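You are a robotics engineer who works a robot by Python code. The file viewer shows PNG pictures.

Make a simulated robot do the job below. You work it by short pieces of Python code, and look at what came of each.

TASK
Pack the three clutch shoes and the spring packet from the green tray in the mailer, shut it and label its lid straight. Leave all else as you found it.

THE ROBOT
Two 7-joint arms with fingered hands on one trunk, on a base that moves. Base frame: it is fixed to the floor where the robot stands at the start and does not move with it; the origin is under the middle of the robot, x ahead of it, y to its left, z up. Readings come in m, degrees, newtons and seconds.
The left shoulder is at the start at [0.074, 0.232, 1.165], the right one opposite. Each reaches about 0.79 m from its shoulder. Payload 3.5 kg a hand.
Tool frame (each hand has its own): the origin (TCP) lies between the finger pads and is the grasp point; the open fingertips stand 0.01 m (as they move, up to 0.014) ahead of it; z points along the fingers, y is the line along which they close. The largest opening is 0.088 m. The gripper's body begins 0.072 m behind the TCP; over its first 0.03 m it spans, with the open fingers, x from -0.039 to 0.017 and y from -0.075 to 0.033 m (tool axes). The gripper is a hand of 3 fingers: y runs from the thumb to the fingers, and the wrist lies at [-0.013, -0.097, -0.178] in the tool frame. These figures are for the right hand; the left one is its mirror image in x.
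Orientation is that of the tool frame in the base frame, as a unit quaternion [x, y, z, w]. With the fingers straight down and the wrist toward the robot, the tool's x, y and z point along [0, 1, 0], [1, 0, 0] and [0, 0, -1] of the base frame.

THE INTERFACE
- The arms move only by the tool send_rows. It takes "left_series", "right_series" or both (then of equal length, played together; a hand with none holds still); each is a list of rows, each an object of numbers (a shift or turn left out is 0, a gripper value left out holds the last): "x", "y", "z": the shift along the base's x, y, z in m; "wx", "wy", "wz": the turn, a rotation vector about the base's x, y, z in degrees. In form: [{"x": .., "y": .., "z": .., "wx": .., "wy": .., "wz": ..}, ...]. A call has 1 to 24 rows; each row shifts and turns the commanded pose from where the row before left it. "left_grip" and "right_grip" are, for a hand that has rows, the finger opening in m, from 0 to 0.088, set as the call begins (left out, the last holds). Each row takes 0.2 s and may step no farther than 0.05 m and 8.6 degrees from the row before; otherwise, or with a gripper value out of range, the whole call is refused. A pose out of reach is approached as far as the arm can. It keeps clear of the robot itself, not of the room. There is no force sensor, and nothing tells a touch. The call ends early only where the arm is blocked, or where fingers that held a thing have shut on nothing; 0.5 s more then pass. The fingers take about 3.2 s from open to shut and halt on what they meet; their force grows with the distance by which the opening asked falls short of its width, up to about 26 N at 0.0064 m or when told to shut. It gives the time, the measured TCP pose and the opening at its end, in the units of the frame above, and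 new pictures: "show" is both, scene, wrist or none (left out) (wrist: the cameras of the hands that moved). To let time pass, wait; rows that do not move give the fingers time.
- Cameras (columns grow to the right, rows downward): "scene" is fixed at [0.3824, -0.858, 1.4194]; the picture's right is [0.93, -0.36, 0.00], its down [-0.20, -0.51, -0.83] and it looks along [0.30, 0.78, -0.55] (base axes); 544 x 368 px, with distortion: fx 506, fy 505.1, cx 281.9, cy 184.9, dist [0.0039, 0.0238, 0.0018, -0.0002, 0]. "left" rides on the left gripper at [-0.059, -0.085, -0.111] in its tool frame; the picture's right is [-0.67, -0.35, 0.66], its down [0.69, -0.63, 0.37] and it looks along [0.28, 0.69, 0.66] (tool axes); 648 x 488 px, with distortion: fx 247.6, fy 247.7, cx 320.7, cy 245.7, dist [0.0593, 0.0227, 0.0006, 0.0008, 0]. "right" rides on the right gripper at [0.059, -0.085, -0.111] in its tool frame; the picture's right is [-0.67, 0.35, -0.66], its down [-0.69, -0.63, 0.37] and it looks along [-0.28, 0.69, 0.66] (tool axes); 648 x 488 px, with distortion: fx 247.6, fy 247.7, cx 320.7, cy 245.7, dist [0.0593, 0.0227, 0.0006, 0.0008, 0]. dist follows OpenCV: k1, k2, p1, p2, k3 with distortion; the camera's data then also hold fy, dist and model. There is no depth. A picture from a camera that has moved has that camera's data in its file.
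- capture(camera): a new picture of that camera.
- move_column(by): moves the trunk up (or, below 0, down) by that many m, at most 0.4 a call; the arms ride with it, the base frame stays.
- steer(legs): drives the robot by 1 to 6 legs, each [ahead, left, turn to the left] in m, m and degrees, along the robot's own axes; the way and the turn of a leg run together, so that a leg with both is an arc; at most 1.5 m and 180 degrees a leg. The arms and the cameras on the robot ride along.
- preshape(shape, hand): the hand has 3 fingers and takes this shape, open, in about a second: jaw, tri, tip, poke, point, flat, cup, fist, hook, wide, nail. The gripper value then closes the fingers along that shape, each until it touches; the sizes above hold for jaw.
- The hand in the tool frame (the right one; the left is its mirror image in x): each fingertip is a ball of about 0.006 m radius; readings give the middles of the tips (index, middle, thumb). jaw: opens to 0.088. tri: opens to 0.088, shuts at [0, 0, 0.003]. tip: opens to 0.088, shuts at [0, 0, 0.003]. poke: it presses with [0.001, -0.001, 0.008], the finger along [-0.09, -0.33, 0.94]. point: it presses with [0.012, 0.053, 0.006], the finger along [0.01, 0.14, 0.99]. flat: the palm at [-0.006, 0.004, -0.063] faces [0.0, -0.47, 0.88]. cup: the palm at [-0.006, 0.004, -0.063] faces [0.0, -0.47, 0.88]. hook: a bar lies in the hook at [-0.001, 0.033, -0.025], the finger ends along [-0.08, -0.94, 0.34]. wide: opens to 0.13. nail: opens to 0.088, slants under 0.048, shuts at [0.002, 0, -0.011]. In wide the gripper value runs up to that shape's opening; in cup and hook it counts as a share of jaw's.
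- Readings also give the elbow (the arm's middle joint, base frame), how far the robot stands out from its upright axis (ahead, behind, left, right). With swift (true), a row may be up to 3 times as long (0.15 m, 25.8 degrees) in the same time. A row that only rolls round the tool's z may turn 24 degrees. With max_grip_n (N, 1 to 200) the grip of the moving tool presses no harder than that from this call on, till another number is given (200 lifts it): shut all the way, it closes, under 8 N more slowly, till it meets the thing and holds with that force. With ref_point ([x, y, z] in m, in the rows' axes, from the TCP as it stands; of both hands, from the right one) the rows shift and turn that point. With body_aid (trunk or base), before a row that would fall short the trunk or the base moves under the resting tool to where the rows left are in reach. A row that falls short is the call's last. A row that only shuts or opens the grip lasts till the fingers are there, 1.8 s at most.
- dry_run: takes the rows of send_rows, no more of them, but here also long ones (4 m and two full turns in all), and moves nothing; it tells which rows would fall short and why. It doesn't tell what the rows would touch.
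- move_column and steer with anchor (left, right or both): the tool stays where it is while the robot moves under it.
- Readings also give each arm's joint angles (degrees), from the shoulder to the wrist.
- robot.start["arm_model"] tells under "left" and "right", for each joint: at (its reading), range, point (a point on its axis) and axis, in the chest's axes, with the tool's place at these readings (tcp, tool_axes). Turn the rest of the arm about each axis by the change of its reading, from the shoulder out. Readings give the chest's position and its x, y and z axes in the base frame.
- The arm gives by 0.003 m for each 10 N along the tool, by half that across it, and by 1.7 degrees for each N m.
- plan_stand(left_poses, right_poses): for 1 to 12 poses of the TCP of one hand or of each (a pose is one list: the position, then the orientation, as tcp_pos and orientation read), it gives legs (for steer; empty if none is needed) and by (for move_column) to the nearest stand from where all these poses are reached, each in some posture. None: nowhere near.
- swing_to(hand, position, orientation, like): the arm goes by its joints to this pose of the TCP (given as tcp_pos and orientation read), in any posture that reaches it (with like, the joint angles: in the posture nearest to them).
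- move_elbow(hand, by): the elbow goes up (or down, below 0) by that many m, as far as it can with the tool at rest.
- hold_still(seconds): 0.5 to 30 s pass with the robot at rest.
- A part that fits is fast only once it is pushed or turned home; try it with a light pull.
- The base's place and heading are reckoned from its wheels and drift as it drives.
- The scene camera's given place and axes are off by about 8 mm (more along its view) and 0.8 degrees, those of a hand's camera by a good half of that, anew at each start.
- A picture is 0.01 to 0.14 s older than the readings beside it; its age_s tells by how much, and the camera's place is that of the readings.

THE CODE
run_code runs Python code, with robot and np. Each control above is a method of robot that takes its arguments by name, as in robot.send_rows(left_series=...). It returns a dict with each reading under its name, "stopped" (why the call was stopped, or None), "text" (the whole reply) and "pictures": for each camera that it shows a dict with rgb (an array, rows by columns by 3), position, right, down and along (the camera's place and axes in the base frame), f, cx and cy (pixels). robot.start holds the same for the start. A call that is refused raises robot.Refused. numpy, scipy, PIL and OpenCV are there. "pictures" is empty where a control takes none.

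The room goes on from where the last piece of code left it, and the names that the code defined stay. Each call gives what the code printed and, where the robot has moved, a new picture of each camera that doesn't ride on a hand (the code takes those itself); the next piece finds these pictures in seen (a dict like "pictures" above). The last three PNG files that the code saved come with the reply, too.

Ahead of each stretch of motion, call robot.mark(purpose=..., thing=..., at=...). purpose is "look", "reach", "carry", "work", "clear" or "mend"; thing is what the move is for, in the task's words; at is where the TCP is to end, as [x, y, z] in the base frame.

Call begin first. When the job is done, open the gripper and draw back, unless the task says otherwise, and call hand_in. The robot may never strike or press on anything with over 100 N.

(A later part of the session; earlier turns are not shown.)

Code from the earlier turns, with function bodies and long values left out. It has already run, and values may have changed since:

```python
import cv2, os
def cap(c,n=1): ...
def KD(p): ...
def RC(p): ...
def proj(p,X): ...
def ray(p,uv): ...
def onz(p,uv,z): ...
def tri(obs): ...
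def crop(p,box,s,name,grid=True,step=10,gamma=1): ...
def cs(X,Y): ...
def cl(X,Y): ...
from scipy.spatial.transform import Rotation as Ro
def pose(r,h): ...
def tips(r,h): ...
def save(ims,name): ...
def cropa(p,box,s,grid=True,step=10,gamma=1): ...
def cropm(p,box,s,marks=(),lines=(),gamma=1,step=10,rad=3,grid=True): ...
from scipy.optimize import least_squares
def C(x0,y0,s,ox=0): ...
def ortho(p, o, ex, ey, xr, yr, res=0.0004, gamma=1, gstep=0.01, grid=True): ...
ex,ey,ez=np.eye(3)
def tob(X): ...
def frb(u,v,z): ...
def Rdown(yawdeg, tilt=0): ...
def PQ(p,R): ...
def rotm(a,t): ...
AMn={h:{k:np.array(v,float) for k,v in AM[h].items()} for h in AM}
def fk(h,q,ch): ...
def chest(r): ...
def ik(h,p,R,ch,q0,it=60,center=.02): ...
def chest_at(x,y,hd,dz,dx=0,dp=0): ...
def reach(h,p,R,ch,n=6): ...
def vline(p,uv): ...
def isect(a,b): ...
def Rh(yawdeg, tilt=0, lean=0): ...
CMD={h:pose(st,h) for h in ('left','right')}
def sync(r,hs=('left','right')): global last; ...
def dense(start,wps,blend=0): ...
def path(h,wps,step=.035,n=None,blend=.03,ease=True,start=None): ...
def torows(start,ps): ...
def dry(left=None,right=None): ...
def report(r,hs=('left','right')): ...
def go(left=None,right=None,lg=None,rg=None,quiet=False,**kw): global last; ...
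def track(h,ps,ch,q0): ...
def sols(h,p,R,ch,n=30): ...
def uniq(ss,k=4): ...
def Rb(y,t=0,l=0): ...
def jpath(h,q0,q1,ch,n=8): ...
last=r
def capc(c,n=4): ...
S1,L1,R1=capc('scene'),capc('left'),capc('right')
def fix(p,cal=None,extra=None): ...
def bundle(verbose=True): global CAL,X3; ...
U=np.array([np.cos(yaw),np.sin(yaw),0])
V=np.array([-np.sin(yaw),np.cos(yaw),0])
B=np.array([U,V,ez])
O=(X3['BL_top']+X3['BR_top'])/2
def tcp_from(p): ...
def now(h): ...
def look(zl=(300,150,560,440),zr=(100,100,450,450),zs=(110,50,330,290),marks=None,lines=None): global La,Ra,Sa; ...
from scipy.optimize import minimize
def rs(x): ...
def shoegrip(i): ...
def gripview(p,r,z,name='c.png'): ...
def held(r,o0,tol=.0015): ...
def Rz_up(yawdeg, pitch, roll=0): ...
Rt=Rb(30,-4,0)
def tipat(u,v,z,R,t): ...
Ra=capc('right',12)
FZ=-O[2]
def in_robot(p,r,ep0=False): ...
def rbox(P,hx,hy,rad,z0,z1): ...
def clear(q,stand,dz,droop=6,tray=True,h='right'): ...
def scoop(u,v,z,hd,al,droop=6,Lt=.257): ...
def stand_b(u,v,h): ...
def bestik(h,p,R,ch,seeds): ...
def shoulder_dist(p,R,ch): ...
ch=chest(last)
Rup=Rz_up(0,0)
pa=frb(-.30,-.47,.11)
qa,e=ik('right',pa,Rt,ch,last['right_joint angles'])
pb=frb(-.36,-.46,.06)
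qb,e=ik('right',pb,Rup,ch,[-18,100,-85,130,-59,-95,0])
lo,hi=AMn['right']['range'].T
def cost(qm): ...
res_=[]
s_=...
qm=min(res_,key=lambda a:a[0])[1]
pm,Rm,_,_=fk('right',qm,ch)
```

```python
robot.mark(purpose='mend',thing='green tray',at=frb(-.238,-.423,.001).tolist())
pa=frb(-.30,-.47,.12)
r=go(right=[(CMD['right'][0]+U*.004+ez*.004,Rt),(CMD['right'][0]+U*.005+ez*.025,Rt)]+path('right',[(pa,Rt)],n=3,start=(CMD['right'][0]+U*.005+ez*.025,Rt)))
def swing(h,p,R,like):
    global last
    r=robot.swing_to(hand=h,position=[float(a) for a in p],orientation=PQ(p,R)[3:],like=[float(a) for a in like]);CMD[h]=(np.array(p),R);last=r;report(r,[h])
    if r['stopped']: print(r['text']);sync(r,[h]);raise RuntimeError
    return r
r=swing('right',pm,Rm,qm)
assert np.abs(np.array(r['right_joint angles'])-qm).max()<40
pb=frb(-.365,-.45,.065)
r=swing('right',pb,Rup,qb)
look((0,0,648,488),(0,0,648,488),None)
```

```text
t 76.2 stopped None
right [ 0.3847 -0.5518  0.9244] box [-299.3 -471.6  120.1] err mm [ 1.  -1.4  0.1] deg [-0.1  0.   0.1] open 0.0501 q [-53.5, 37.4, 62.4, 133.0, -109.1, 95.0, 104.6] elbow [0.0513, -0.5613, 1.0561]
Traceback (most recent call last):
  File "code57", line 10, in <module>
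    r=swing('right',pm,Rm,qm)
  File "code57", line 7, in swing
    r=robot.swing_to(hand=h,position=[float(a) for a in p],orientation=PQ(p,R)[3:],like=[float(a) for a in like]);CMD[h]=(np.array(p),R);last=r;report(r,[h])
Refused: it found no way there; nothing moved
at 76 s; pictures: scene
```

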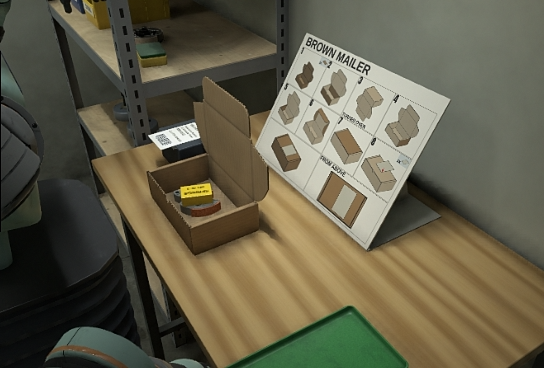

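```python
qa=np.array(last['right_joint angles']);ch=chest(last)
def camclear(q,h='right'):
    p,R,Ps,_=fk(h,q,ch);c=p+R@np.array([.059 if h=='right' else -.059,-.085,-.111])
    return min(np.linalg.norm(c-(a+(b-a)*f)) for a,b in ((Ps[1],Ps[3]),(Ps[3],Ps[4]),(Ps[4],Ps[5])) for f in np.linspace(0,1,12))
jpath('right',qa,qm,ch,7)
print([round(camclear(qa+(qm-qa)*f),3) for f in np.linspace(0,1,7)],camclear(qb))
pb=frb(-.365,-.47,.125)
qb,e=ik('right',pb,Rup,ch,qb);print(qb.round(),e)
res_=[]
for x0 in [qm,qm+[0,10,0,-20,0,0,0]]:
    s_=minimize(cost,x0,bounds=list(zip(lo+14,hi-14)),options={'eps':.05,'maxiter':60});res_.append((s_.fun,s_.x));print(round(s_.fun,3),s_.x.round())
qm=min(res_,key=lambda a:a[0])[1]
jpath('right',qa,qm,ch,6);jpath('right',qm,qb,ch,6)
```

```text
tcp [ 0.38 -0.55  0.93] b [-0.3  -0.47  0.12] wrist b [-0.37 -0.52  0.31] elbow b [-0.63 -0.41  0.25]
tcp [ 0.47 -0.53  0.91] b [-0.21 -0.47  0.11] wrist b [-0.32 -0.5   0.28] elbow b [-0.6  -0.46  0.28]
tcp [ 0.54 -0.49  0.92] b [-0.14 -0.44  0.11] wrist b [-0.28 -0.48  0.25] elbow b [-0.56 -0.49  0.31]
tcp [ 0.57 -0.45  0.93] b [-0.1  -0.41  0.12] wrist b [-0.27 -0.45  0.21] elbow b [-0.52 -0.52  0.34]
tcp [ 0.58 -0.43  0.94] b [-0.09 -0.39  0.14] wrist b [-0.28 -0.43  0.18] elbow b [-0.48 -0.53  0.37]
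tcp [ 0.56 -0.42  0.97] b [-0.1  -0.38  0.16] wrist b [-0.3  -0.42  0.16] elbow b [-0.43 -0.54  0.39]
tcp [ 0.52 -0.43  1.01] b [-0.14 -0.38  0.2 ] wrist b [-0.33 -0.42  0.16] elbow b [-0.38 -0.53  0.42]
[np.float64(0.078), np.float64(0.095), np.float64(0.099), np.float64(0.099), np.float64(0.099), np.float64(0.099), np.float64(0.099)] 0.08596551703678136
[ -29.  116.  -93.  133.  -65. -108.   15.] 1.5077171922515368e-05
0.845 [-52.  98.  -9. 130. -84. -77.  54.]
0.845 [-52.  99.  -9. 130. -84. -77.  54.]
tcp [ 0.38 -0.55  0.93] b [-0.3  -0.47  0.12] wrist b [-0.37 -0.52  0.31] elbow b [-0.63 -0.41  0.25]
tcp [ 0.48 -0.54  0.91] b [-0.2  -0.48  0.1 ] wrist b [-0.31 -0.51  0.27] elbow b [-0.6  -0.46  0.28]
tcp [ 0.55 -0.5   0.9 ] b [-0.13 -0.45  0.1 ] wrist b [-0.28 -0.48  0.23] elbow b [-0.56 -0.5   0.3 ]
tcp [ 0.58 -0.46  0.91] b [-0.09 -0.42  0.11] wrist b [-0.27 -0.45  0.19] elbow b [-0.51 -0.52  0.33]
tcp [ 0.58 -0.44  0.94] b [-0.09 -0.4   0.13] wrist b [-0.29 -0.44  0.16] elbow b [-0.47 -0.54  0.36]
tcp [ 0.54 -0.43  0.97] b [-0.12 -0.39  0.17] wrist b [-0.32 -0.44  0.14] elbow b [-0.42 -0.54  0.39]
tcp [ 0.54 -0.43  0.97] b [-0.12 -0.39  0.17] wrist b [-0.32 -0.44  0.14] elbow b [-0.42 -0.54  0.39]
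tcp [ 0.5  -0.45  0.94] b [-0.17 -0.39  0.13] wrist b [-0.36 -0.44  0.13] elbow b [-0.41 -0.54  0.39]
tcp [ 0.46 -0.47  0.91] b [-0.21 -0.41  0.11] wrist b [-0.41 -0.44  0.13] elbow b [-0.4  -0.54  0.4 ]
tcp [ 0.41 -0.5   0.9 ] b [-0.26 -0.43  0.1 ] wrist b [-0.46 -0.45  0.15] elbow b [-0.39 -0.54  0.41]
tcp [ 0.36 -0.53  0.91] b [-0.32 -0.45  0.1 ] wrist b [-0.5  -0.46  0.18] elbow b [-0.38 -0.53  0.43]
tcp [ 0.32 -0.56  0.93] b [-0.36 -0.47  0.12] wrist b [-0.54 -0.46  0.22] elbow b [-0.38 -0.53  0.45]
at 76 s; pictures: none, as the robot has not moved
```

```python
pm,Rm,_,_=fk('right',qm,ch)
try:
    r=swing('right',pm,Rm,qm)
except robot.Refused as e: print('refused',e)
```

```text
t 79.7 stopped None
right [ 0.5413 -0.4315  0.9709] box [-121.9 -384.9  166.6] err mm [-0.   0.2 -1.4] deg [-0.1 -0.  -0. ] open 0.0501 q [-55.8, 97.8, -4.9, 130.6, -85.2, -76.5, 53.2] elbow [0.2786, -0.6492, 1.1915]
at 80 s; pictures: scene
```

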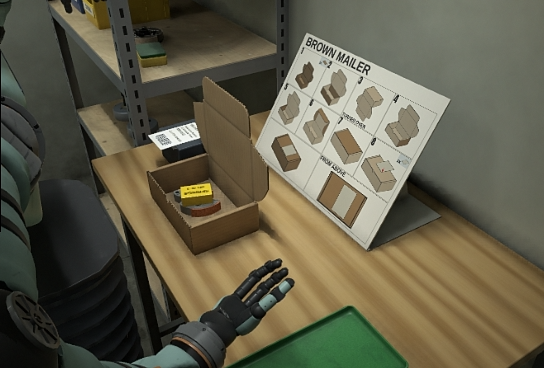

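```python
pb=frb(-.36,-.46,.10)
qb,e=ik('right',pb,Rup,ch,qb);print(qb.round())
r=swing('right',pb,Rup,qb)
Rgt=Rz_up(0,-4)
pc=frb(-.315,-.423,.003)
pr=path('right',[(frb(-.345,-.426,.015),Rgt),(pc,Rgt)],step=.03,blend=.015)
dry(right=pr+[(frb(-.24,-.423,.003),Rgt)])
r=go(right=pr)
look(None,(0,0,648,488),None)
save(ortho(fix(Ra),O+ez*.012,-V,U,(.30,.55),(-.34,-.1),.0003,gamma=.7),'a.png');print(tob(tcp_from(Ra)[0]))
```

```text
[ -27.  111.  -91.  133.  -65. -103.    9.]
t 82.0 stopped None
right [ 0.3231 -0.5533  0.9047] box [-360.  -460.8  100.4] err mm [ 0.1 -0.8  0.4] deg [-0.   0.1  0. ] open 0.0501 q [-41.2, 111.4, -78.3, 132.7, -63.9, -104.9, 9.6] elbow [0.3131, -0.6281, 1.2265]
every row is in reach
right fingertips at the last pose, as now bent (base frame): [[0.44, -0.496, 0.778], [0.437, -0.481, 0.777], [0.434, -0.492, 0.839]]
t 83.6 stopped None
right [ 0.3604 -0.5065  0.8079] box [-314.2 -422.4    3.6] err mm [0.7 0.8 0.6] deg [-0.1 -0.   0. ] open 0.0501 q [-29.1, 91.3, -71.9, 125.5, -62.9, -86.7, -9.8] elbow [0.261, -0.6491, 1.1416]
[-0.31426298 -0.42070422  0.00404394]
at 84 s; pictures: scene, b.png, a.png
```

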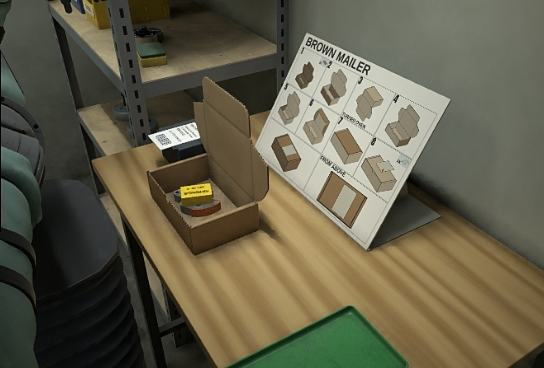

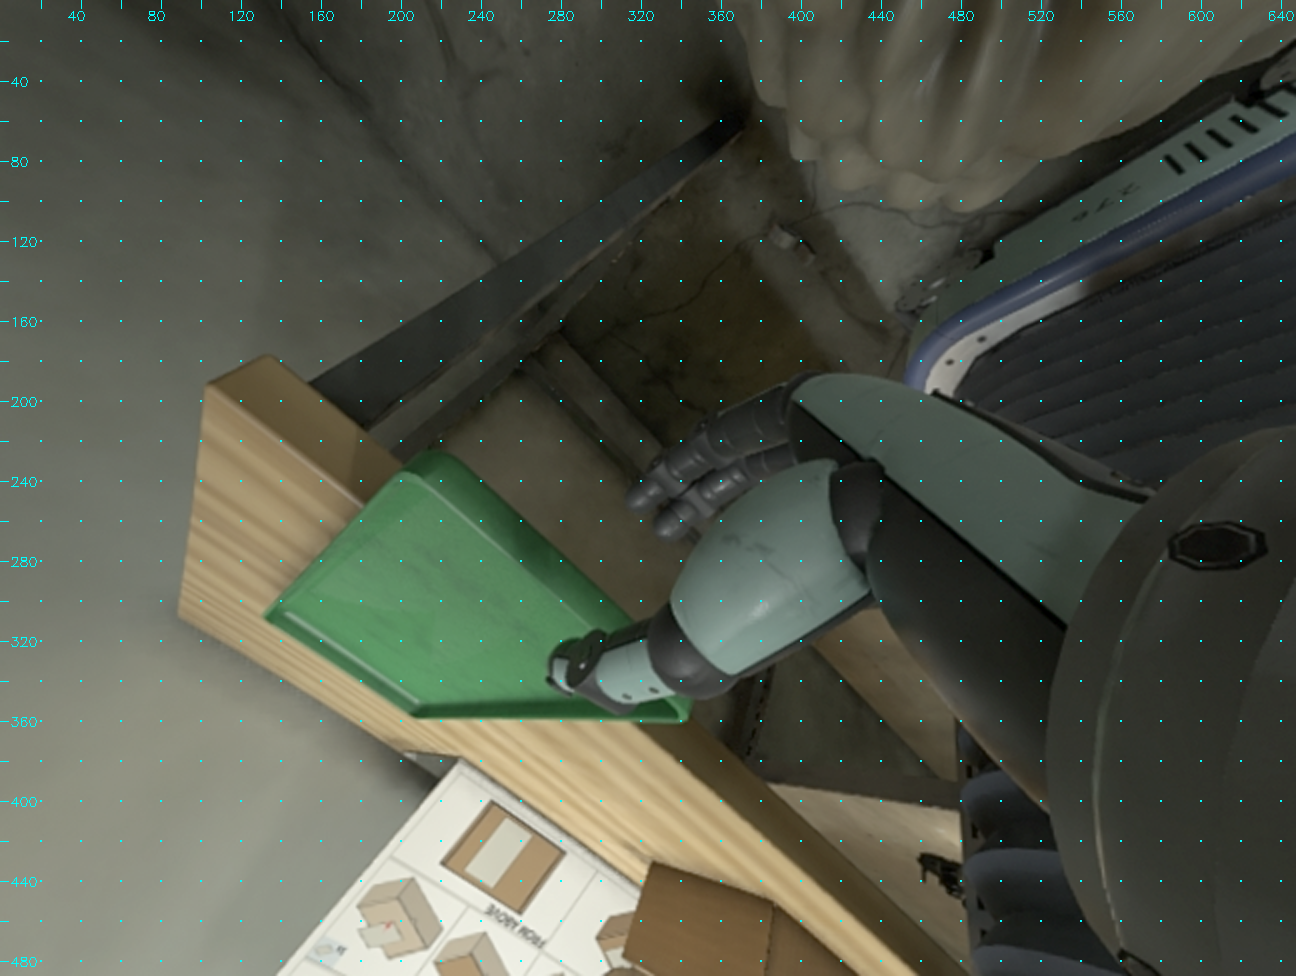

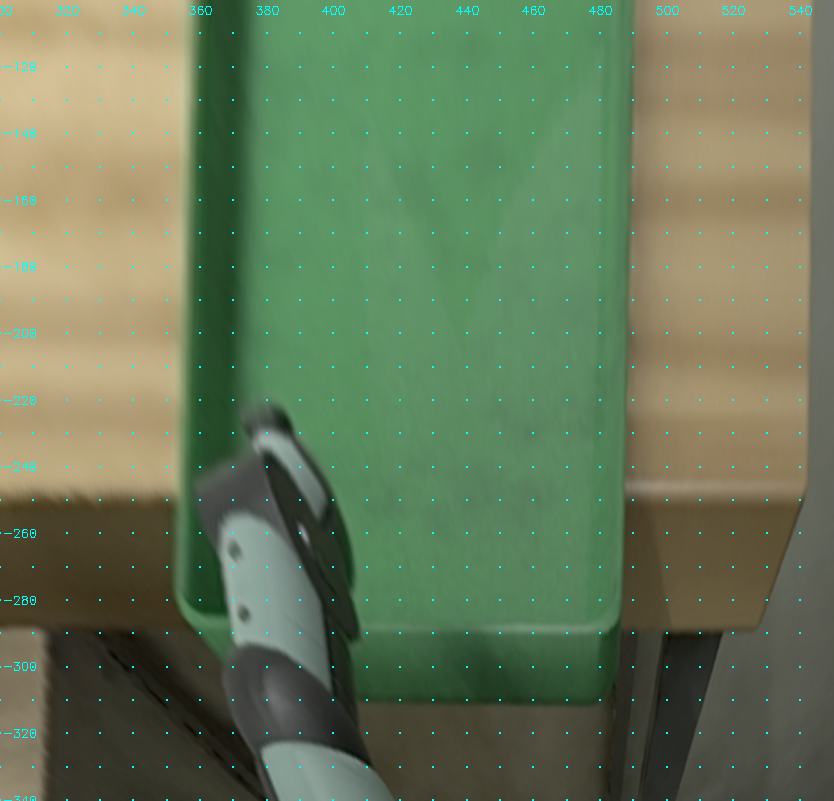

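```python
pg=frb(-.241,-.423,.0008)
r=go(right=path('right',[(pg,Rgt)],step=.02),rg=.04,quiet=True)
r=go(right=[CMD['right']],rg=0.0,max_grip_n=20);print(r['right_fingertips'])
Rt1=capc('right')
r=go(right=[(pg+ez*z,Rgt) for z in (.005,.012,.02,.028,.034)]);print(r['right_fingertips'])
look((380,120,560,260),None,(180,250,480,368))
save([cropm(Rt1,(100,100,500,480),2,gamma=.7,step=20),cropm(Ra,(100,100,500,480),2,gamma=.7,step=20)],'b.png')
```

```text
t 87.6 stopped None
right [ 0.4325 -0.4921  0.8054] box [-240.6 -422.6    1.1] err mm [0.3 0.5 0.3] deg [-0.1  0.1  0.2] open 0.0042 q [-20.9, 94.0, -66.9, 129.1, -55.3, -76.2, -16.9] elbow [0.2898, -0.649, 1.1409]
[[0.0022, 0.008, 0.0027], [-0.0093, 0.0077, 0.0024], [-0.0019, -0.0024, 0.0008]]
t 89.1 stopped None
right [ 0.4327 -0.4914  0.8388] box [-240.3 -421.9   34.5] err mm [ 0.5  1.2 -0.3] deg [-0.1  0.6  0.1] open 0.0025 q [-23.2, 101.3, -66.2, 135.3, -53.8, -79.2, -14.4] elbow [0.3005, -0.6433, 1.1779]
[[0.0063, 0.0082, 0.003], [-0.0089, 0.0079, 0.0026], [0.0013, -0.0032, 0.0011]]
at 89 s; pictures: scene, a.png, c.png, b.png
```

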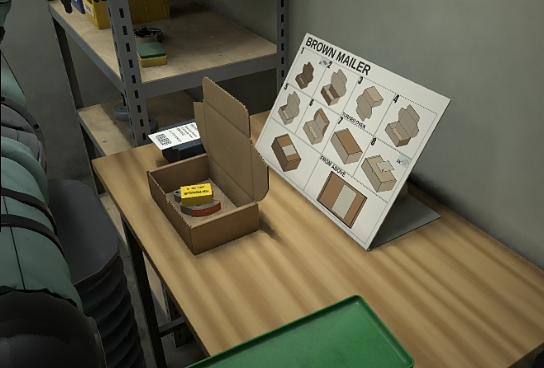

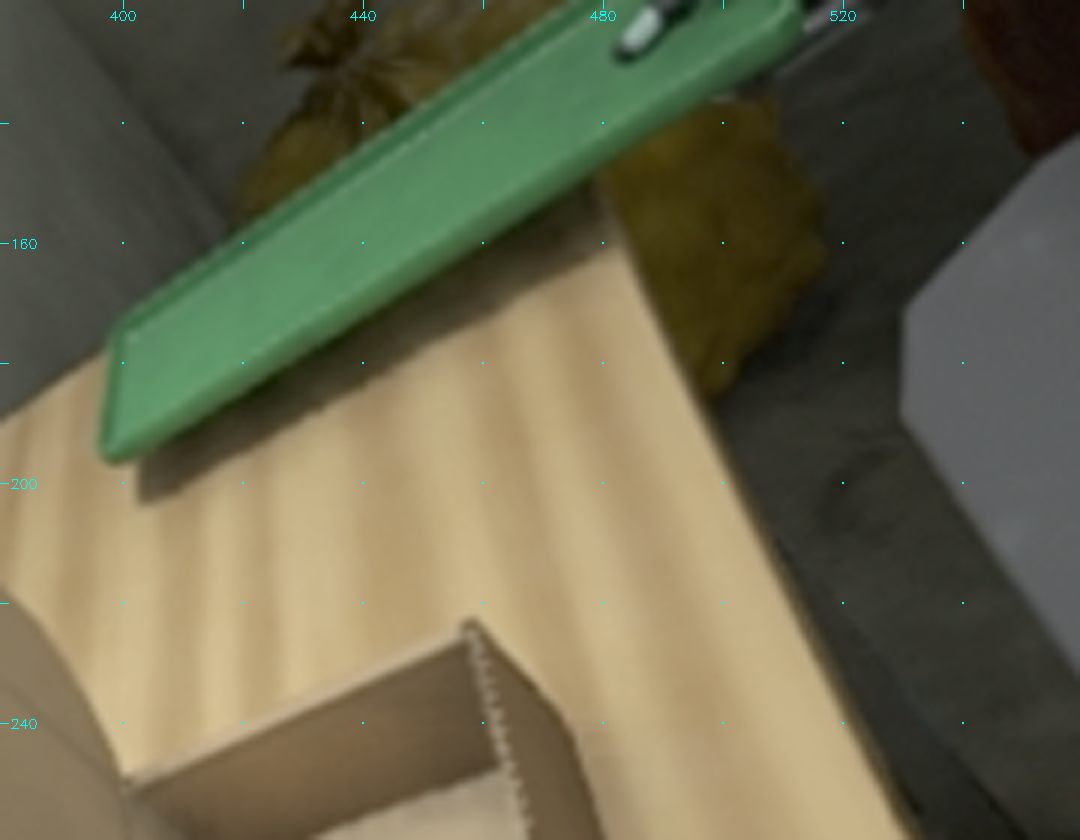

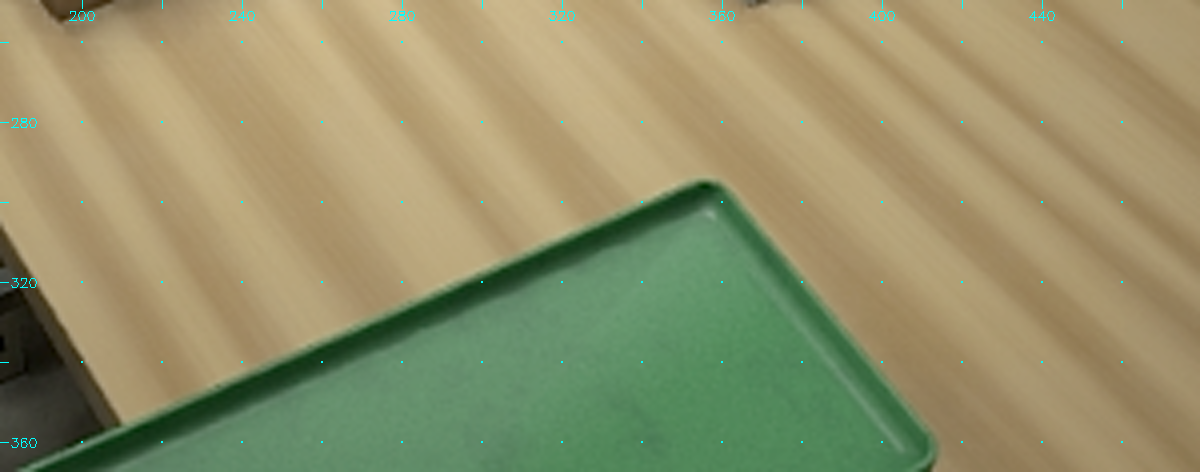

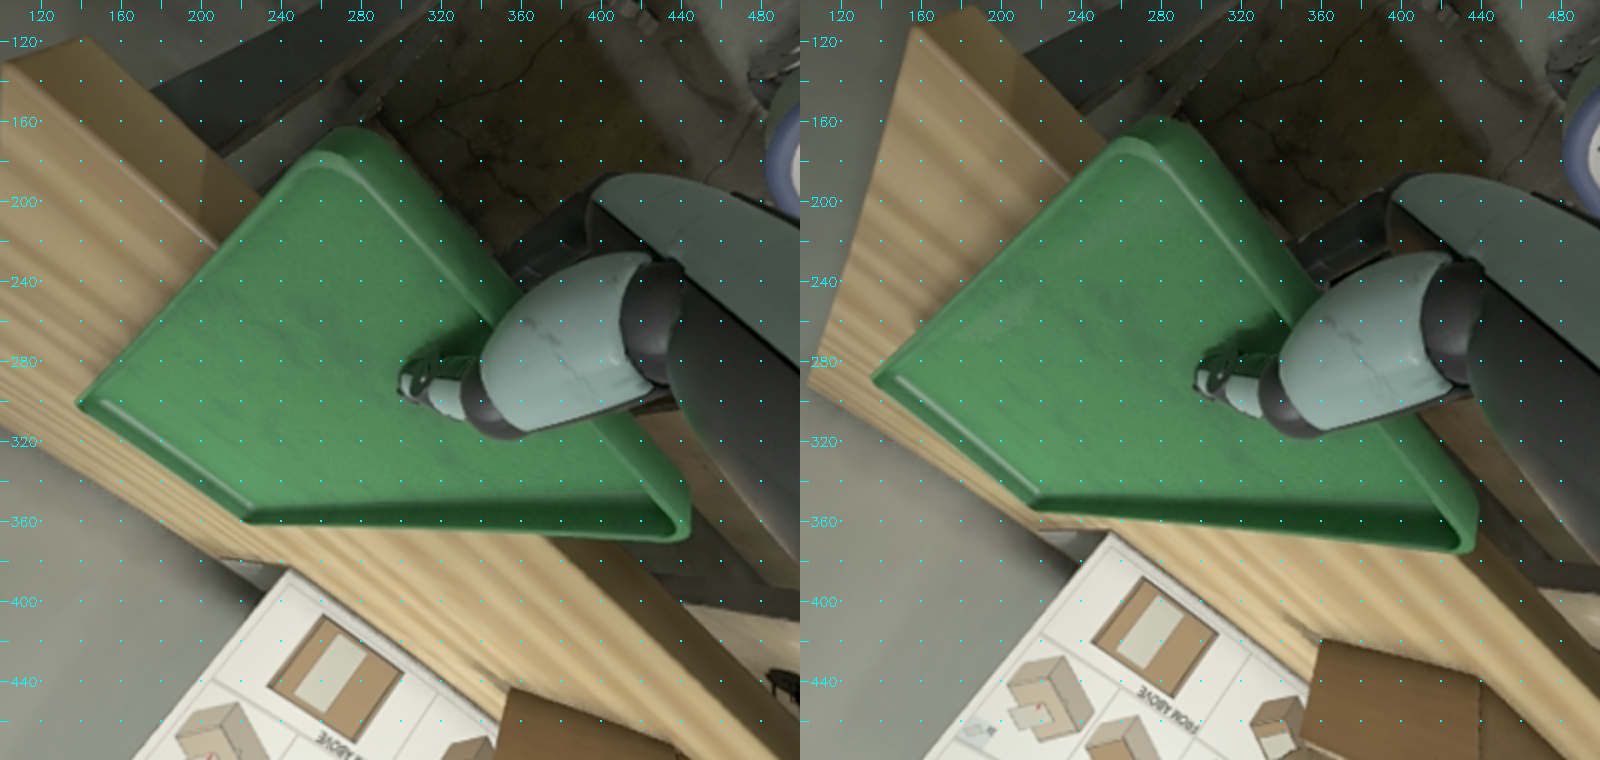

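```python
def rrect(L,W,r,n=6):
    P=[]
    for cx,cy,a0 in ((L/2-r,W/2-r,0),(-L/2+r,W/2-r,90),(-L/2+r,-W/2+r,180),(L/2-r,-W/2+r,270)):
        for a in np.radians(np.linspace(a0,a0+90,n)): P.append([cx+r*np.cos(a),cy+r*np.sin(a)])
    return np.array(P)
TL,TW,TH=.307,.134,.012
top=rrect(TL,TW,.011);bot=rrect(TL-.004,TW-.004,.009)
# tray frame: x along its length, y left, z up, origin at the middle of the bottom
TM=np.vstack([np.c_[top,np.full(len(top),TH)],np.c_[bot,np.full(len(bot),.0005)]])
def greenmask(p):
    a=p['rgb'].astype(float);g=(a[...,1]-a[...,0])/(a.sum(2)+15)
    m=(cv2.resize(g,None,fx=2,fy=2,interpolation=cv2.INTER_LINEAR)>.085).astype(np.uint8)
    m=cv2.morphologyEx(m,cv2.MORPH_OPEN,np.ones((5,5)))
    n,l,s_,_=cv2.connectedComponentsWithStats(m);return (l==1+np.argmax(s_[1:,4])).astype(np.uint8)
R_TT0=np.array([[0,0,1],[-1,0,0],[0,-1,0.]]).T
TT=np.array([0,.003,.107,-.07,0,0])
def traypts(tp,tR,x,M=TM): return tp+(M@(Ro.from_rotvec(x[3:]).as_matrix()@R_TT0).T+x[:3])@tR.T
def fittray(p,show=None):
    global TT
    m=greenmask(p);cn=max(cv2.findContours(m,cv2.RETR_EXTERNAL,cv2.CHAIN_APPROX_NONE)[0],key=len).reshape(-1,2)
    hull=cv2.convexHull(cn);keep=np.array([abs(cv2.pointPolygonTest(hull,(float(a),float(b)),True))<3.5 for a,b in cn]);Q=(cn[keep][::4]+.5)/2-.5
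    Q=Q[~((Q[:,0]>335)&(Q[:,0]<415)&(Q[:,1]>225)&(Q[:,1]<322))]
    f=fix(p);tp,tR=tcp_from(p)
    def rs(x):
        uv=proj(f,traypts(tp,tR,x));H=uv[cv2.convexHull(uv.astype(np.float32),returnPoints=False).ravel()]
        E=np.roll(H,-1,0)-H;N=np.c_[E[:,1],-E[:,0]];N/=np.linalg.norm(N,axis=1)[:,None]+1e-9
        if ((H.mean(0)-H[0])@N[0])>0:N=-N
        return (Q@N.T-(H*N).sum(1)).max(1)
    s_=least_squares(rs,TT,loss='soft_l1',x_scale=[.001]*3+[.01]*3,diff_step=None);TT=s_.x
    Rm_=Ro.from_rotvec(TT[3:]).as_matrix()@R_TT0
    print('tray in tool: near end',((TT[:3]-Rm_[:,0]*TL/2)*1000).round(1),'tip',((TT[:3]+Rm_[:,0]*TL/2)*1000).round(1),'rot deg',np.degrees(TT[3:]).round(2),'rms',np.sqrt((s_.fun**2).mean()).round(2))
    if show: save(cropm(p,(100,120,480,420),3,Q,[proj(f,traypts(tp,tR,TT))[list(range(24))+[0]]],gamma=.7,step=20,rad=1),show)
    return TT
fittray(Rt1);tp,tR=tcp_from(Rt1);print(((traypts(tp,tR,TT,np.array([[-TL/2,TW/2,0],[-TL/2,-TW/2,0],[TL/2,TW/2,0],[TL/2,-TW/2,0]]))-O)@B.T*1000).round(1))
fittray(Ra)
r=robot.hold_still(seconds=3);last=r;print(r['right_fingertips'],r['right_opening'])
Ra=capc('right');fittray(Ra,'a.png')
```

```text
tray in tool: near end [ -2.9  -2.2 -50.4] tip [  2.6  18.6 255.9] rot deg [-3.88  1.03  0.38] rms 0.91
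[[-2.909e+02 -3.511e+02 -1.000e-01]
 [-2.931e+02 -4.850e+02 -1.000e+00]
 [ 1.610e+01 -3.560e+02 -8.000e-01]
 [ 1.390e+01 -4.900e+02 -1.800e+00]]
tray in tool: near end [ -3.2  -2.4 -49.6] tip [ 14.6  24.3 255.7] rot deg [-4.9   3.43  2.69] rms 0.87
[[0.0061, 0.0064, 0.0031], [-0.0089, 0.0079, 0.0026], [-0.0006, -0.0037, 0.0019]] 0.0019
tray in tool: near end [ -2.2  -2.2 -49.6] tip [  7.5  18.1 256.6] rot deg [-3.8   1.78 -1.4 ] rms 1.02
at 92 s; pictures: scene, a.png
```

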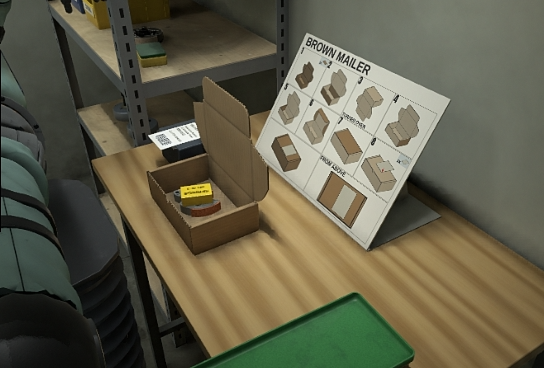

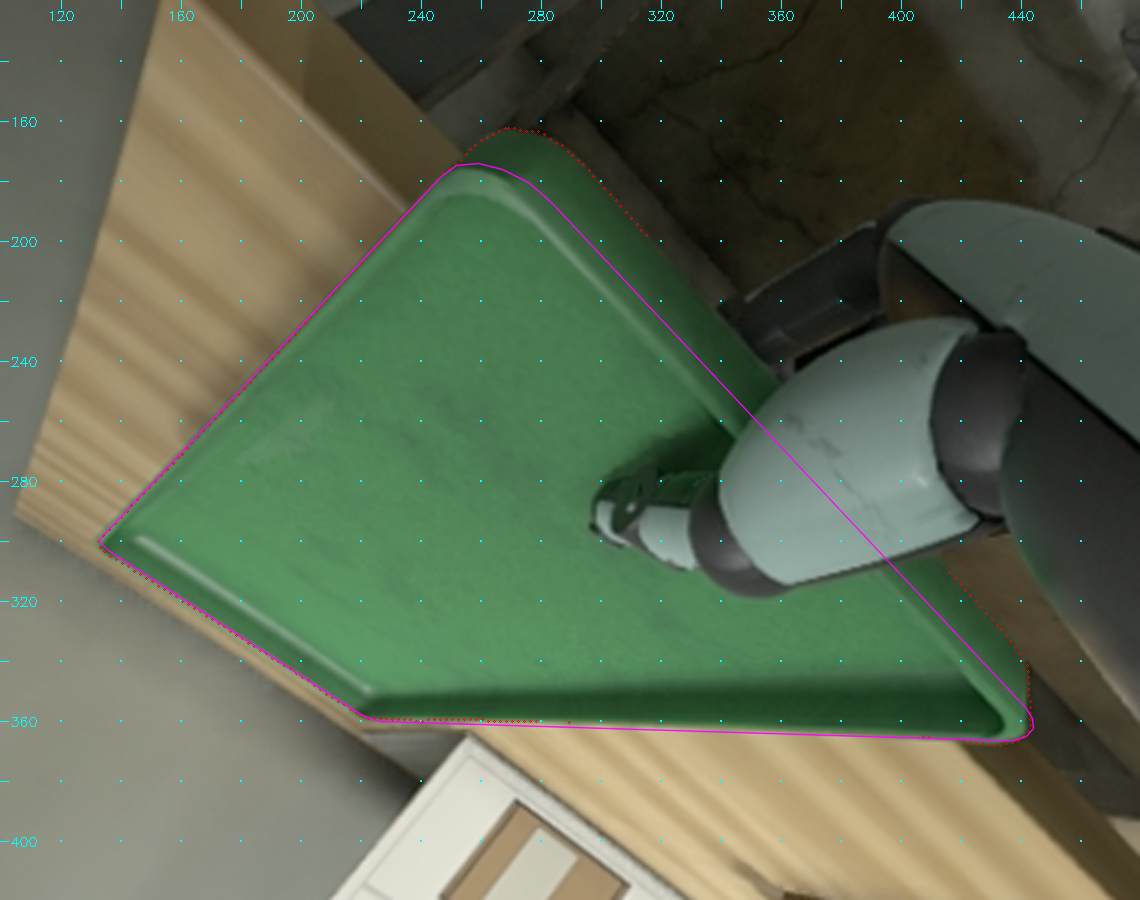

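```python
for i in range(6):
    r=robot.hold_still(seconds=.5 if i<4 else 2);last=r;print(r['clock'],r['right_fingertips'],r['right_opening'])
    fittray(capc('right',1))
```

```text
92.6 [[0.0058, 0.0068, 0.0024], [-0.0087, 0.0084, 0.0026], [-0.0002, -0.0033, 0.0012]] 0.0032
tray in tool: near end [ -2.6  -2.4 -49.9] tip [  6.3  20.9 256.1] rot deg [-4.38  1.61 -1.19] rms 1.06
93.1 [[0.0064, 0.007, 0.003], [-0.0097, 0.0091, 0.003], [-0.003, -0.003, 0.0017]] 0.003
tray in tool: near end [ -0.9  -1.7 -49.8] tip [-19.7  23.  255.7] rot deg [-4.35 -3.86 -8.52] rms 1.01
93.6 [[0.0035, 0.0066, 0.0038], [-0.0101, 0.0088, 0.0035], [-0.002, -0.003, 0.001]] 0.0035
tray in tool: near end [ -1.4  -1.8 -49.7] tip [-20.6  22.1 255.7] rot deg [-4.3  -3.78 -5.18] rms 0.78
94.1 [[0.0053, 0.0068, 0.003], [-0.0099, 0.0093, 0.0016], [-0.002, -0.003, 0.001]] 0.0035
tray in tool: near end [ -1.6  -2.1 -49.8] tip [-15.8  20.7 256. ] rot deg [-4.17 -2.81 -4.13] rms 0.88
96.1 [[0.0066, 0.0082, 0.0025], [-0.0097, 0.0069, 0.0025], [0.0027, -0.0023, 0.0009]] 0.0035
tray in tool: near end [ -3.2  -2.7 -49.4] tip [ 18.   24.6 255.6] rot deg [-4.92  4.2   5.64] rms 0.82
98.1 [[0.0059, 0.0078, 0.0034], [-0.0097, 0.0069, 0.0025], [0.0024, -0.0022, 0.0022]] 0.0026
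tray in tool: near end [ -3.5  -2.3 -49.1] tip [ 18.3  23.3 256.1] rot deg [-4.58  4.31  5.77] rms 0.84
at 98 s; pictures: scene
```

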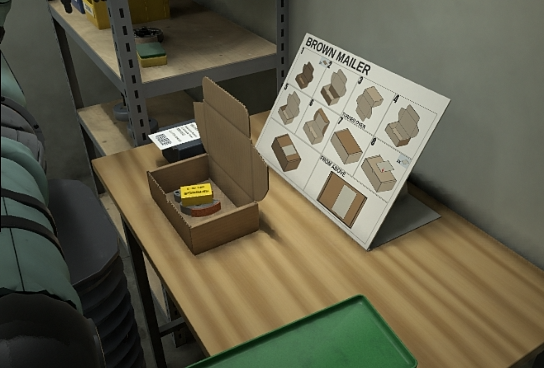

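```python
r=go(right=[CMD['right']],max_grip_n=11);print(r['right_fingertips']);fittray(capc('right',1))
for i in range(5):
    r=robot.hold_still(seconds=.7);last=r;print(r['clock'],r['right_fingertips'],r['right_opening'])
    fittray(capc('right',1))
```

```text
t 98.8 stopped None
right [ 0.4326 -0.4912  0.839 ] box [-240.3 -421.7   34.7] err mm [ 0.4  1.4 -0.1] deg [0.1 0.3 0.1] open 0.0036 q [-23.3, 101.1, -66.2, 135.2, -54.1, -79.4, -14.1] elbow [0.301, -0.6404, 1.1782]
[[0.0059, 0.0078, 0.0034], [-0.0099, 0.0079, 0.0019], [0.0009, -0.0035, 0.0022]]
tray in tool: near end [ -3.7  -2.4 -49.1] tip [ 16.3  24.7 256.1] rot deg [-4.91  3.94  4.78] rms 0.87
99.5 [[0.0054, 0.008, 0.0026], [-0.0087, 0.0074, 0.0021], [0.0009, -0.0035, 0.0022]] 0.0032
tray in tool: near end [ -3.4  -2.4 -49.1] tip [ 11.7  22.7 256.5] rot deg [-4.61  2.98  3.49] rms 0.84
100.2 [[0.0054, 0.008, 0.0026], [-0.0105, 0.0074, 0.0028], [-0.0006, -0.0048, 0.0024]] 0.0031
tray in tool: near end [ -3.3  -2.5 -49.2] tip [ 10.2  22.8 256.5] rot deg [-4.65  2.65  2.93] rms 0.86
100.9 [[0.0054, 0.008, 0.0026], [-0.0105, 0.0074, 0.0028], [-0.0006, -0.0048, 0.0024]] 0.0031
tray in tool: near end [ -3.4  -2.4 -49.1] tip [ 10.5  22.8 256.5] rot deg [-4.64  2.72  2.99] rms 0.84
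101.6 [[0.0054, 0.008, 0.0026], [-0.0105, 0.0074, 0.0028], [-0.0006, -0.0048, 0.0024]] 0.0031
tray in tool: near end [ -3.4  -2.4 -49.2] tip [ 10.5  22.8 256.5] rot deg [-4.64  2.71  2.96] rms 0.88
102.3 [[0.0054, 0.008, 0.0026], [-0.0105, 0.0074, 0.0028], [-0.0006, -0.0048, 0.0024]] 0.0031
tray in tool: near end [ -3.4  -2.4 -49.2] tip [ 10.5  22.8 256.5] rot deg [-4.64  2.71  2.98] rms 0.86
at 102 s; pictures: scene
```

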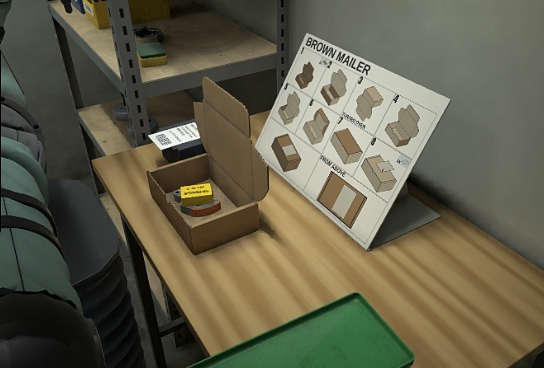

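```python
f=fix(L1)
for n,uv in [('grey knot',(503,150)),('grey shoulder',(480,160)),('grey side',(467,190)),('maroon knot',(460,45)),('maroon side',(434,110)),('maroon top',(520,25))]:
    d=ray(f,uv);print(n,[(tob(f['position']+d*(y-f['position'][1])/d[1])-[0,0,FZ]).round(2).tolist() for y in (-.55,-.65,-.9,-1.1,-1.3)])
def clear2(q,ch,stand,dz):
    p,R,Ps,_=fk('right',q,ch)
    S=[];rad=[]
    for a,b,r_ in ((Ps[2],Ps[3],.046),(Ps[3],Ps[4],.046),(Ps[4],Ps[5],.042),(Ps[5],Ps[6],.045)):
        for f in np.linspace(0,1,7): S.append(a+(b-a)*f);rad.append(r_)
    for t,r_ in (([-.013,-.05,-.118],.038),([-.01,-.025,-.09],.03),([0,.01,-.06],.028),([0,.01,-.025],.025),([.059,-.085,-.111],.022)):
        S.append(p+R@np.array(t));rad.append(r_)
    M=np.array([[x,y,z] for x in np.linspace(-TL/2,TL/2,12) for y in (-TW/2,0,TW/2) for z in (0,TH)])
    for t in traypts(p,R,TT,M): S.append(t);rad.append(0)
    S=np.array(S);rad=np.array(rad)
    Pr=(S-[stand[0],stand[1],0])@rotm(ez,np.radians(stand[2]));Pb=(S-O)@B.T;Pb[:,2]=S[:,2]
    out={'base':(rbox(Pr,.24,.205,.10,0,.24)-rad).min(),'bellows':(rbox(Pr,.19,.16,.06,.2,.875+dz)-rad)[4:].min(),
    'table':(rbox(Pb-[.075,-.119,0],.282,.437,.001,.777,.804)-rad).min(),'apron':(rbox(Pb-[.075,-.119,0],.245,.435,.001,.73,.78)-rad).min(),
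    'leg':(rbox(Pb-[-.155,-.537,0],.016,.016,.001,0,.8)-rad).min(),'sack':(rbox(Pb-[-.48,-.52,0],.21,.22,.19,0,.45)-rad).min()}
    return {k:round(float(v),3) for k,v in out.items()}
def fb_(u,v,zabs): return frb(u,v,zabs+FZ)
stand=last['robot x, y, heading'];ch=chest(last)
W1=[(frb(-.26,-.51,.04),Rz_up(-40,-5)),(frb(-.315,-.57,.03),Rz_up(-88,-4)),(fb_(-.32,-.47,.72),Rz_up(-90,15)),(fb_(-.30,-.36,.62),Rz_up(-88,30))]
q=np.array(last['right_joint angles'])
for p,R in path('right',W1,n=12,ease=False,blend=.03):
    q,e=ik('right',p,R,ch,q);print((tob(p)-[0,0,FZ]).round(2),q.round(),round(e,4),clear2(q,ch,stand,0))
```

```text
grey knot [[-0.48, -0.43, 0.68], [-0.5, -0.53, 0.61], [-0.54, -0.78, 0.45], [-0.58, -0.97, 0.32], [-0.61, -1.17, 0.19]]
grey shoulder [[-0.42, -0.44, 0.69], [-0.43, -0.54, 0.62], [-0.46, -0.79, 0.47], [-0.48, -0.99, 0.34], [-0.51, -1.19, 0.21]]
grey side [[-0.34, -0.46, 0.6], [-0.35, -0.56, 0.53], [-0.35, -0.82, 0.35], [-0.36, -1.02, 0.2], [-0.36, -1.22, 0.06]]
maroon knot [[-0.51, -0.43, 1.01], [-0.53, -0.52, 0.99], [-0.59, -0.77, 0.92], [-0.63, -0.96, 0.87], [-0.67, -1.16, 0.82]]
maroon side [[-0.4, -0.45, 0.92], [-0.41, -0.55, 0.89], [-0.43, -0.8, 0.8], [-0.45, -1.0, 0.72], [-0.47, -1.2, 0.65]]
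maroon top [[-0.6, -0.41, 0.95], [-0.64, -0.5, 0.92], [-0.72, -0.74, 0.83], [-0.78, -0.93, 0.77], [-0.85, -1.12, 0.7]]
[-0.25 -0.45  0.84] [-24.  99. -65. 137. -41. -87. -11.] 0.0 {'base': 0.603, 'bellows': 0.198, 'table': 0.03, 'apron': 0.054, 'leg': 0.035, 'sack': 0.348}
[-0.25 -0.48  0.84] [-24.  98. -62. 138. -28. -95.  -7.] 0.0 {'base': 0.609, 'bellows': 0.188, 'table': 0.036, 'apron': 0.06, 'leg': 0.04, 'sack': 0.349}
[-0.26 -0.5   0.84] [ -24.   97.  -58.  139.  -13. -102.   -2.] 0.0 {'base': 0.617, 'bellows': 0.182, 'table': 0.039, 'apron': 0.066, 'leg': 0.047, 'sack': 0.351}
[-0.27 -0.52  0.84] [ -24.   95.  -54.  140.    2. -109.    3.] 0.0 {'base': 0.619, 'bellows': 0.173, 'table': 0.04, 'apron': 0.065, 'leg': 0.045, 'sack': 0.349}
[-0.28 -0.54  0.84] [ -24.   93.  -49.  140.   18. -115.    9.] 0.0 {'base': 0.621, 'bellows': 0.169, 'table': 0.038, 'apron': 0.068, 'leg': 0.05, 'sack': 0.347}
[-0.3  -0.55  0.84] [ -23.   91.  -43.  138.   33. -120.   15.] 0.0 {'base': 0.623, 'bellows': 0.172, 'table': 0.042, 'apron': 0.083, 'leg': 0.069, 'sack': 0.345}
[-0.31 -0.56  0.83] [ -22.   89.  -38.  135.   48. -124.   20.] 0.0 {'base': 0.623, 'bellows': 0.178, 'table': 0.048, 'apron': 0.092, 'leg': 0.081, 'sack': 0.339}
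[-0.32 -0.53  0.79] [ -19.   82.  -40.  134.   48. -122.   17.] 0.0 {'base': 0.581, 'bellows': 0.158, 'table': 0.041, 'apron': 0.08, 'leg': 0.078, 'sack': 0.308}
[-0.32 -0.49  0.75] [ -16.   74.  -44.  131.   45. -118.   14.] 0.0 {'base': 0.529, 'bellows': 0.132, 'table': 0.043, 'apron': 0.079, 'leg': 0.081, 'sack': 0.225}
[-0.32 -0.45  0.7 ] [ -12.   66.  -48.  127.   42. -114.   11.] 0.0 {'base': 0.479, 'bellows': 0.106, 'table': 0.052, 'apron': 0.077, 'leg': 0.081, 'sack': 0.152}
[-0.31 -0.41  0.66] [  -8.   59.  -53.  122.   39. -109.    7.] 0.0 {'base': 0.43, 'bellows': 0.077, 'table': 0.045, 'apron': 0.078, 'leg': 0.073, 'sack': 0.085}
[-0.3  -0.36  0.62] [  -4.   52.  -56.  115.   37. -103.    4.] 0.0 {'base': 0.38, 'bellows': 0.05, 'table': 0.039, 'apron': 0.075, 'leg': 0.064, 'sack': 0.021}
at 102 s; pictures: none, as the robot has not moved
```

```python
def sackd(Pb):
    r=np.hypot(Pb[:,0]+.48,Pb[:,1]+.52);dz=np.maximum(Pb[:,2]-.40,0)
    return np.hypot(r,dz)-.225
def clear2(q,ch,stand,dz):
    p,R,Ps,_=fk('right',q,ch)
    S=[];rad=[]
    for a,b,r_ in ((Ps[2],Ps[3],.046),(Ps[3],Ps[4],.046),(Ps[4],Ps[5],.042),(Ps[5],Ps[6],.045)):
        for f in np.linspace(0,1,7): S.append(a+(b-a)*f);rad.append(r_)
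    for t,r_ in (([-.013,-.05,-.118],.038),([-.01,-.025,-.09],.03),([0,.01,-.06],.028),([0,.01,-.025],.025),([.059,-.085,-.111],.022)):
        S.append(p+R@np.array(t));rad.append(r_)
    M=np.array([[x,y,z] for x in np.linspace(-TL/2,TL/2,12) for y in (-TW/2,0,TW/2) for z in (0,TH)])
    for t in traypts(p,R,TT,M): S.append(t);rad.append(0)
    S=np.array(S);rad=np.array(rad)
    Pr=(S-[stand[0],stand[1],0])@rotm(ez,np.radians(stand[2]));Pb=(S-O)@B.T;Pb[:,2]=S[:,2]
    out={'base':(rbox(Pr,.24,.205,.10,0,.24)-rad).min(),'bel':(rbox(Pr,.19,.16,.06,.2,.875+dz)-rad)[4:].min(),
    'tab':(rbox(Pb-[.075,-.119,0],.282,.437,.001,.777,.804)-rad).min(),'apr':(rbox(Pb-[.075,-.119,0],.245,.435,.001,.73,.78)-rad).min(),
    'leg':(rbox(Pb-[-.155,-.537,0],.016,.016,.001,0,.8)-rad).min(),'sack':(sackd(Pb)-rad).min(),'floor':(S[:,2]-rad).min()}
    return {k:round(float(v),3) for k,v in out.items()}
def sim(ps,ch=None,stand=None,dz=None,q=None,every=1):
    ch=ch or chest(last);stand=stand or last['robot x, y, heading'];q=np.array(last['right_joint angles'] if q is None else q,float)
    dz=ch[0][2]-1.146
    for i,(p,R) in enumerate(ps):
        q,e=ik('right',p,R,ch,q)
        if i%every==0 or i==len(ps)-1: print(i,(tob(p)-[0,0,FZ]).round(2),q.round(),round(e,3),clear2(q,ch,stand,dz))
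    return q
W1=[(frb(-.255,-.51,.045),Rz_up(-40,-5)),(frb(-.305,-.575,.06),Rz_up(-86,-2)),(fb_(-.305,-.53,.90),Rz_up(-90,35)),(fb_(-.30,-.45,.905),Rz_up(-90,72)),(fb_(-.295,-.31,.76),Rz_up(-88,78)),(fb_(-.29,-.275,.66),Rz_up(-86,76))]
pr=path('right',W1,step=.03,blend=.04);print(len(pr))
qe=sim(pr,every=2)
dry(right=pr[1::2])
```

```text
38
0 [-0.24 -0.43  0.84] [-23. 100. -66. 135. -50. -81. -14.] 0.0 {'base': 0.598, 'bel': 0.199, 'tab': 0.028, 'apr': 0.052, 'leg': 0.037, 'sack': 0.218, 'floor': 0.798}
2 [-0.25 -0.46  0.84] [-24.  99. -64. 137. -37. -90. -10.] 0.0 {'base': 0.606, 'bel': 0.195, 'tab': 0.033, 'apr': 0.057, 'leg': 0.037, 'sack': 0.217, 'floor': 0.8}
4 [-0.25 -0.48  0.85] [-23.  98. -62. 139. -23. -97.  -5.] 0.0 {'base': 0.614, 'bel': 0.187, 'tab': 0.041, 'apr': 0.065, 'leg': 0.045, 'sack': 0.218, 'floor': 0.803}
6 [-0.26 -0.51  0.85] [ -23.   98.  -58.  140.   -9. -103.   -0.] 0.0 {'base': 0.623, 'bel': 0.182, 'tab': 0.044, 'apr': 0.072, 'leg': 0.052, 'sack': 0.219, 'floor': 0.806}
8 [-0.27 -0.53  0.85] [ -22.   98.  -54.  142.    7. -109.    6.] 0.0 {'base': 0.631, 'bel': 0.178, 'tab': 0.051, 'apr': 0.075, 'leg': 0.055, 'sack': 0.221, 'floor': 0.811}
10 [-0.28 -0.54  0.86] [ -33.   96.  -36.  142.   21. -112.    8.] 0.0 {'base': 0.639, 'bel': 0.179, 'tab': 0.054, 'apr': 0.083, 'leg': 0.065, 'sack': 0.224, 'floor': 0.815}
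12 [-0.29 -0.56  0.86] [ -31.   98.  -32.  141.   37. -115.   14.] 0.0 {'base': 0.649, 'bel': 0.188, 'tab': 0.062, 'apr': 0.099, 'leg': 0.083, 'sack': 0.227, 'floor': 0.82}
14 [-0.3  -0.57  0.87] [ -30.  102.  -29.  140.   51. -113.   19.] 0.0 {'base': 0.659, 'bel': 0.201, 'tab': 0.072, 'apr': 0.111, 'leg': 0.095, 'sack': 0.234, 'floor': 0.827}
16 [-0.3  -0.56  0.88] [-55. 145. -18. 142.  40. -69.  40.] 0.054 {'base': 0.673, 'bel': 0.232, 'tab': 0.076, 'apr': 0.115, 'leg': 0.099, 'sack': 0.25, 'floor': 0.8}
18 [-0.3  -0.54  0.89] [-44. 145. -31. 142.  21. -39.  40.] 0.019 {'base': 0.66, 'bel': 0.262, 'tab': 0.064, 'apr': 0.107, 'leg': 0.099, 'sack': 0.148, 'floor': 0.702}
20 [-0.3  -0.53  0.9 ] [-21. 145. -48. 142.  29. -16.   9.] 0.02 {'base': 0.658, 'bel': 0.281, 'tab': 0.048, 'apr': 0.091, 'leg': 0.083, 'sack': 0.117, 'floor': 0.683}
22 [-0.3 -0.5  0.9] [  6. 145. -65. 142.  94. -16. -65.] 0.011 {'base': 0.644, 'bel': 0.283, 'tab': 0.04, 'apr': 0.08, 'leg': 0.073, 'sack': 0.116, 'floor': 0.692}
24 [-0.3  -0.48  0.9 ] [  19.  145.  -75.  142.  132.  -24. -101.] 0.001 {'base': 0.577, 'bel': 0.261, 'tab': 0.032, 'apr': 0.07, 'leg': 0.068, 'sack': 0.073, 'floor': 0.67}
26 [-0.3  -0.45  0.9 ] [  35.  142.  -86.  139.  145.  -38. -108.] 0.0 {'base': 0.513, 'bel': 0.245, 'tab': 0.03, 'apr': 0.068, 'leg': 0.071, 'sack': 0.047, 'floor': 0.648}
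28 [-0.3  -0.41  0.87] [   5.  137.  -64.  142.  162.  -20. -130.] 0.001 {'base': 0.454, 'bel': 0.203, 'tab': 0.026, 'apr': 0.064, 'leg': 0.083, 'sack': 0.021, 'floor': 0.611}
30 [-0.3  -0.37  0.82] [ -27.  129.  -34.  142.  162.   -5. -133.] 0.005 {'base': 0.387, 'bel': 0.159, 'tab': 0.023, 'apr': 0.06, 'leg': 0.117, 'sack': -0.001, 'floor': 0.564}
32 [-0.3  -0.33  0.78] [ -64.  133.   -0.  139.  133.    9. -106.] 0.006 {'base': 0.332, 'bel': 0.121, 'tab': 0.019, 'apr': 0.057, 'leg': 0.157, 'sack': -0.0, 'floor': 0.527}
34 [-0.29 -0.3   0.73] [-64. 145.   1. 139. 112.  15. -80.] 0.063 {'base': 0.327, 'bel': 0.108, 'tab': 0.005, 'apr': 0.044, 'leg': 0.168, 'sack': 0.016, 'floor': 0.529}
36 [-0.29 -0.28  0.67] [-64. 145.   3. 138. 116.  12. -82.] 0.12 {'base': 0.326, 'bel': 0.106, 'tab': -0.001, 'apr': 0.034, 'leg': 0.166, 'sack': 0.02, 'floor': 0.528}
37 [-0.29 -0.27  0.66] [-64. 145.   4. 138. 117.  12. -83.] 0.134 {'base': 0.326, 'bel': 0.106, 'tab': -0.001, 'apr': 0.032, 'leg': 0.166, 'sack': 0.02, 'floor': 0.528}
right hand would fall short: row 9, 10, 11 (row 9: joint 1, 4 at its end (1 is at the shoulder); short by 0.006 m and 3.0 degrees; another posture of the arm reaches the last pose; with body_aid the robot looks for a place from which the rows are in reach)
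right fingertips at the last pose, as now bent (base frame): [[0.348, -0.352, 0.655], [0.362, -0.347, 0.656], [0.356, -0.361, 0.659]]
at 102 s; pictures: scene
```

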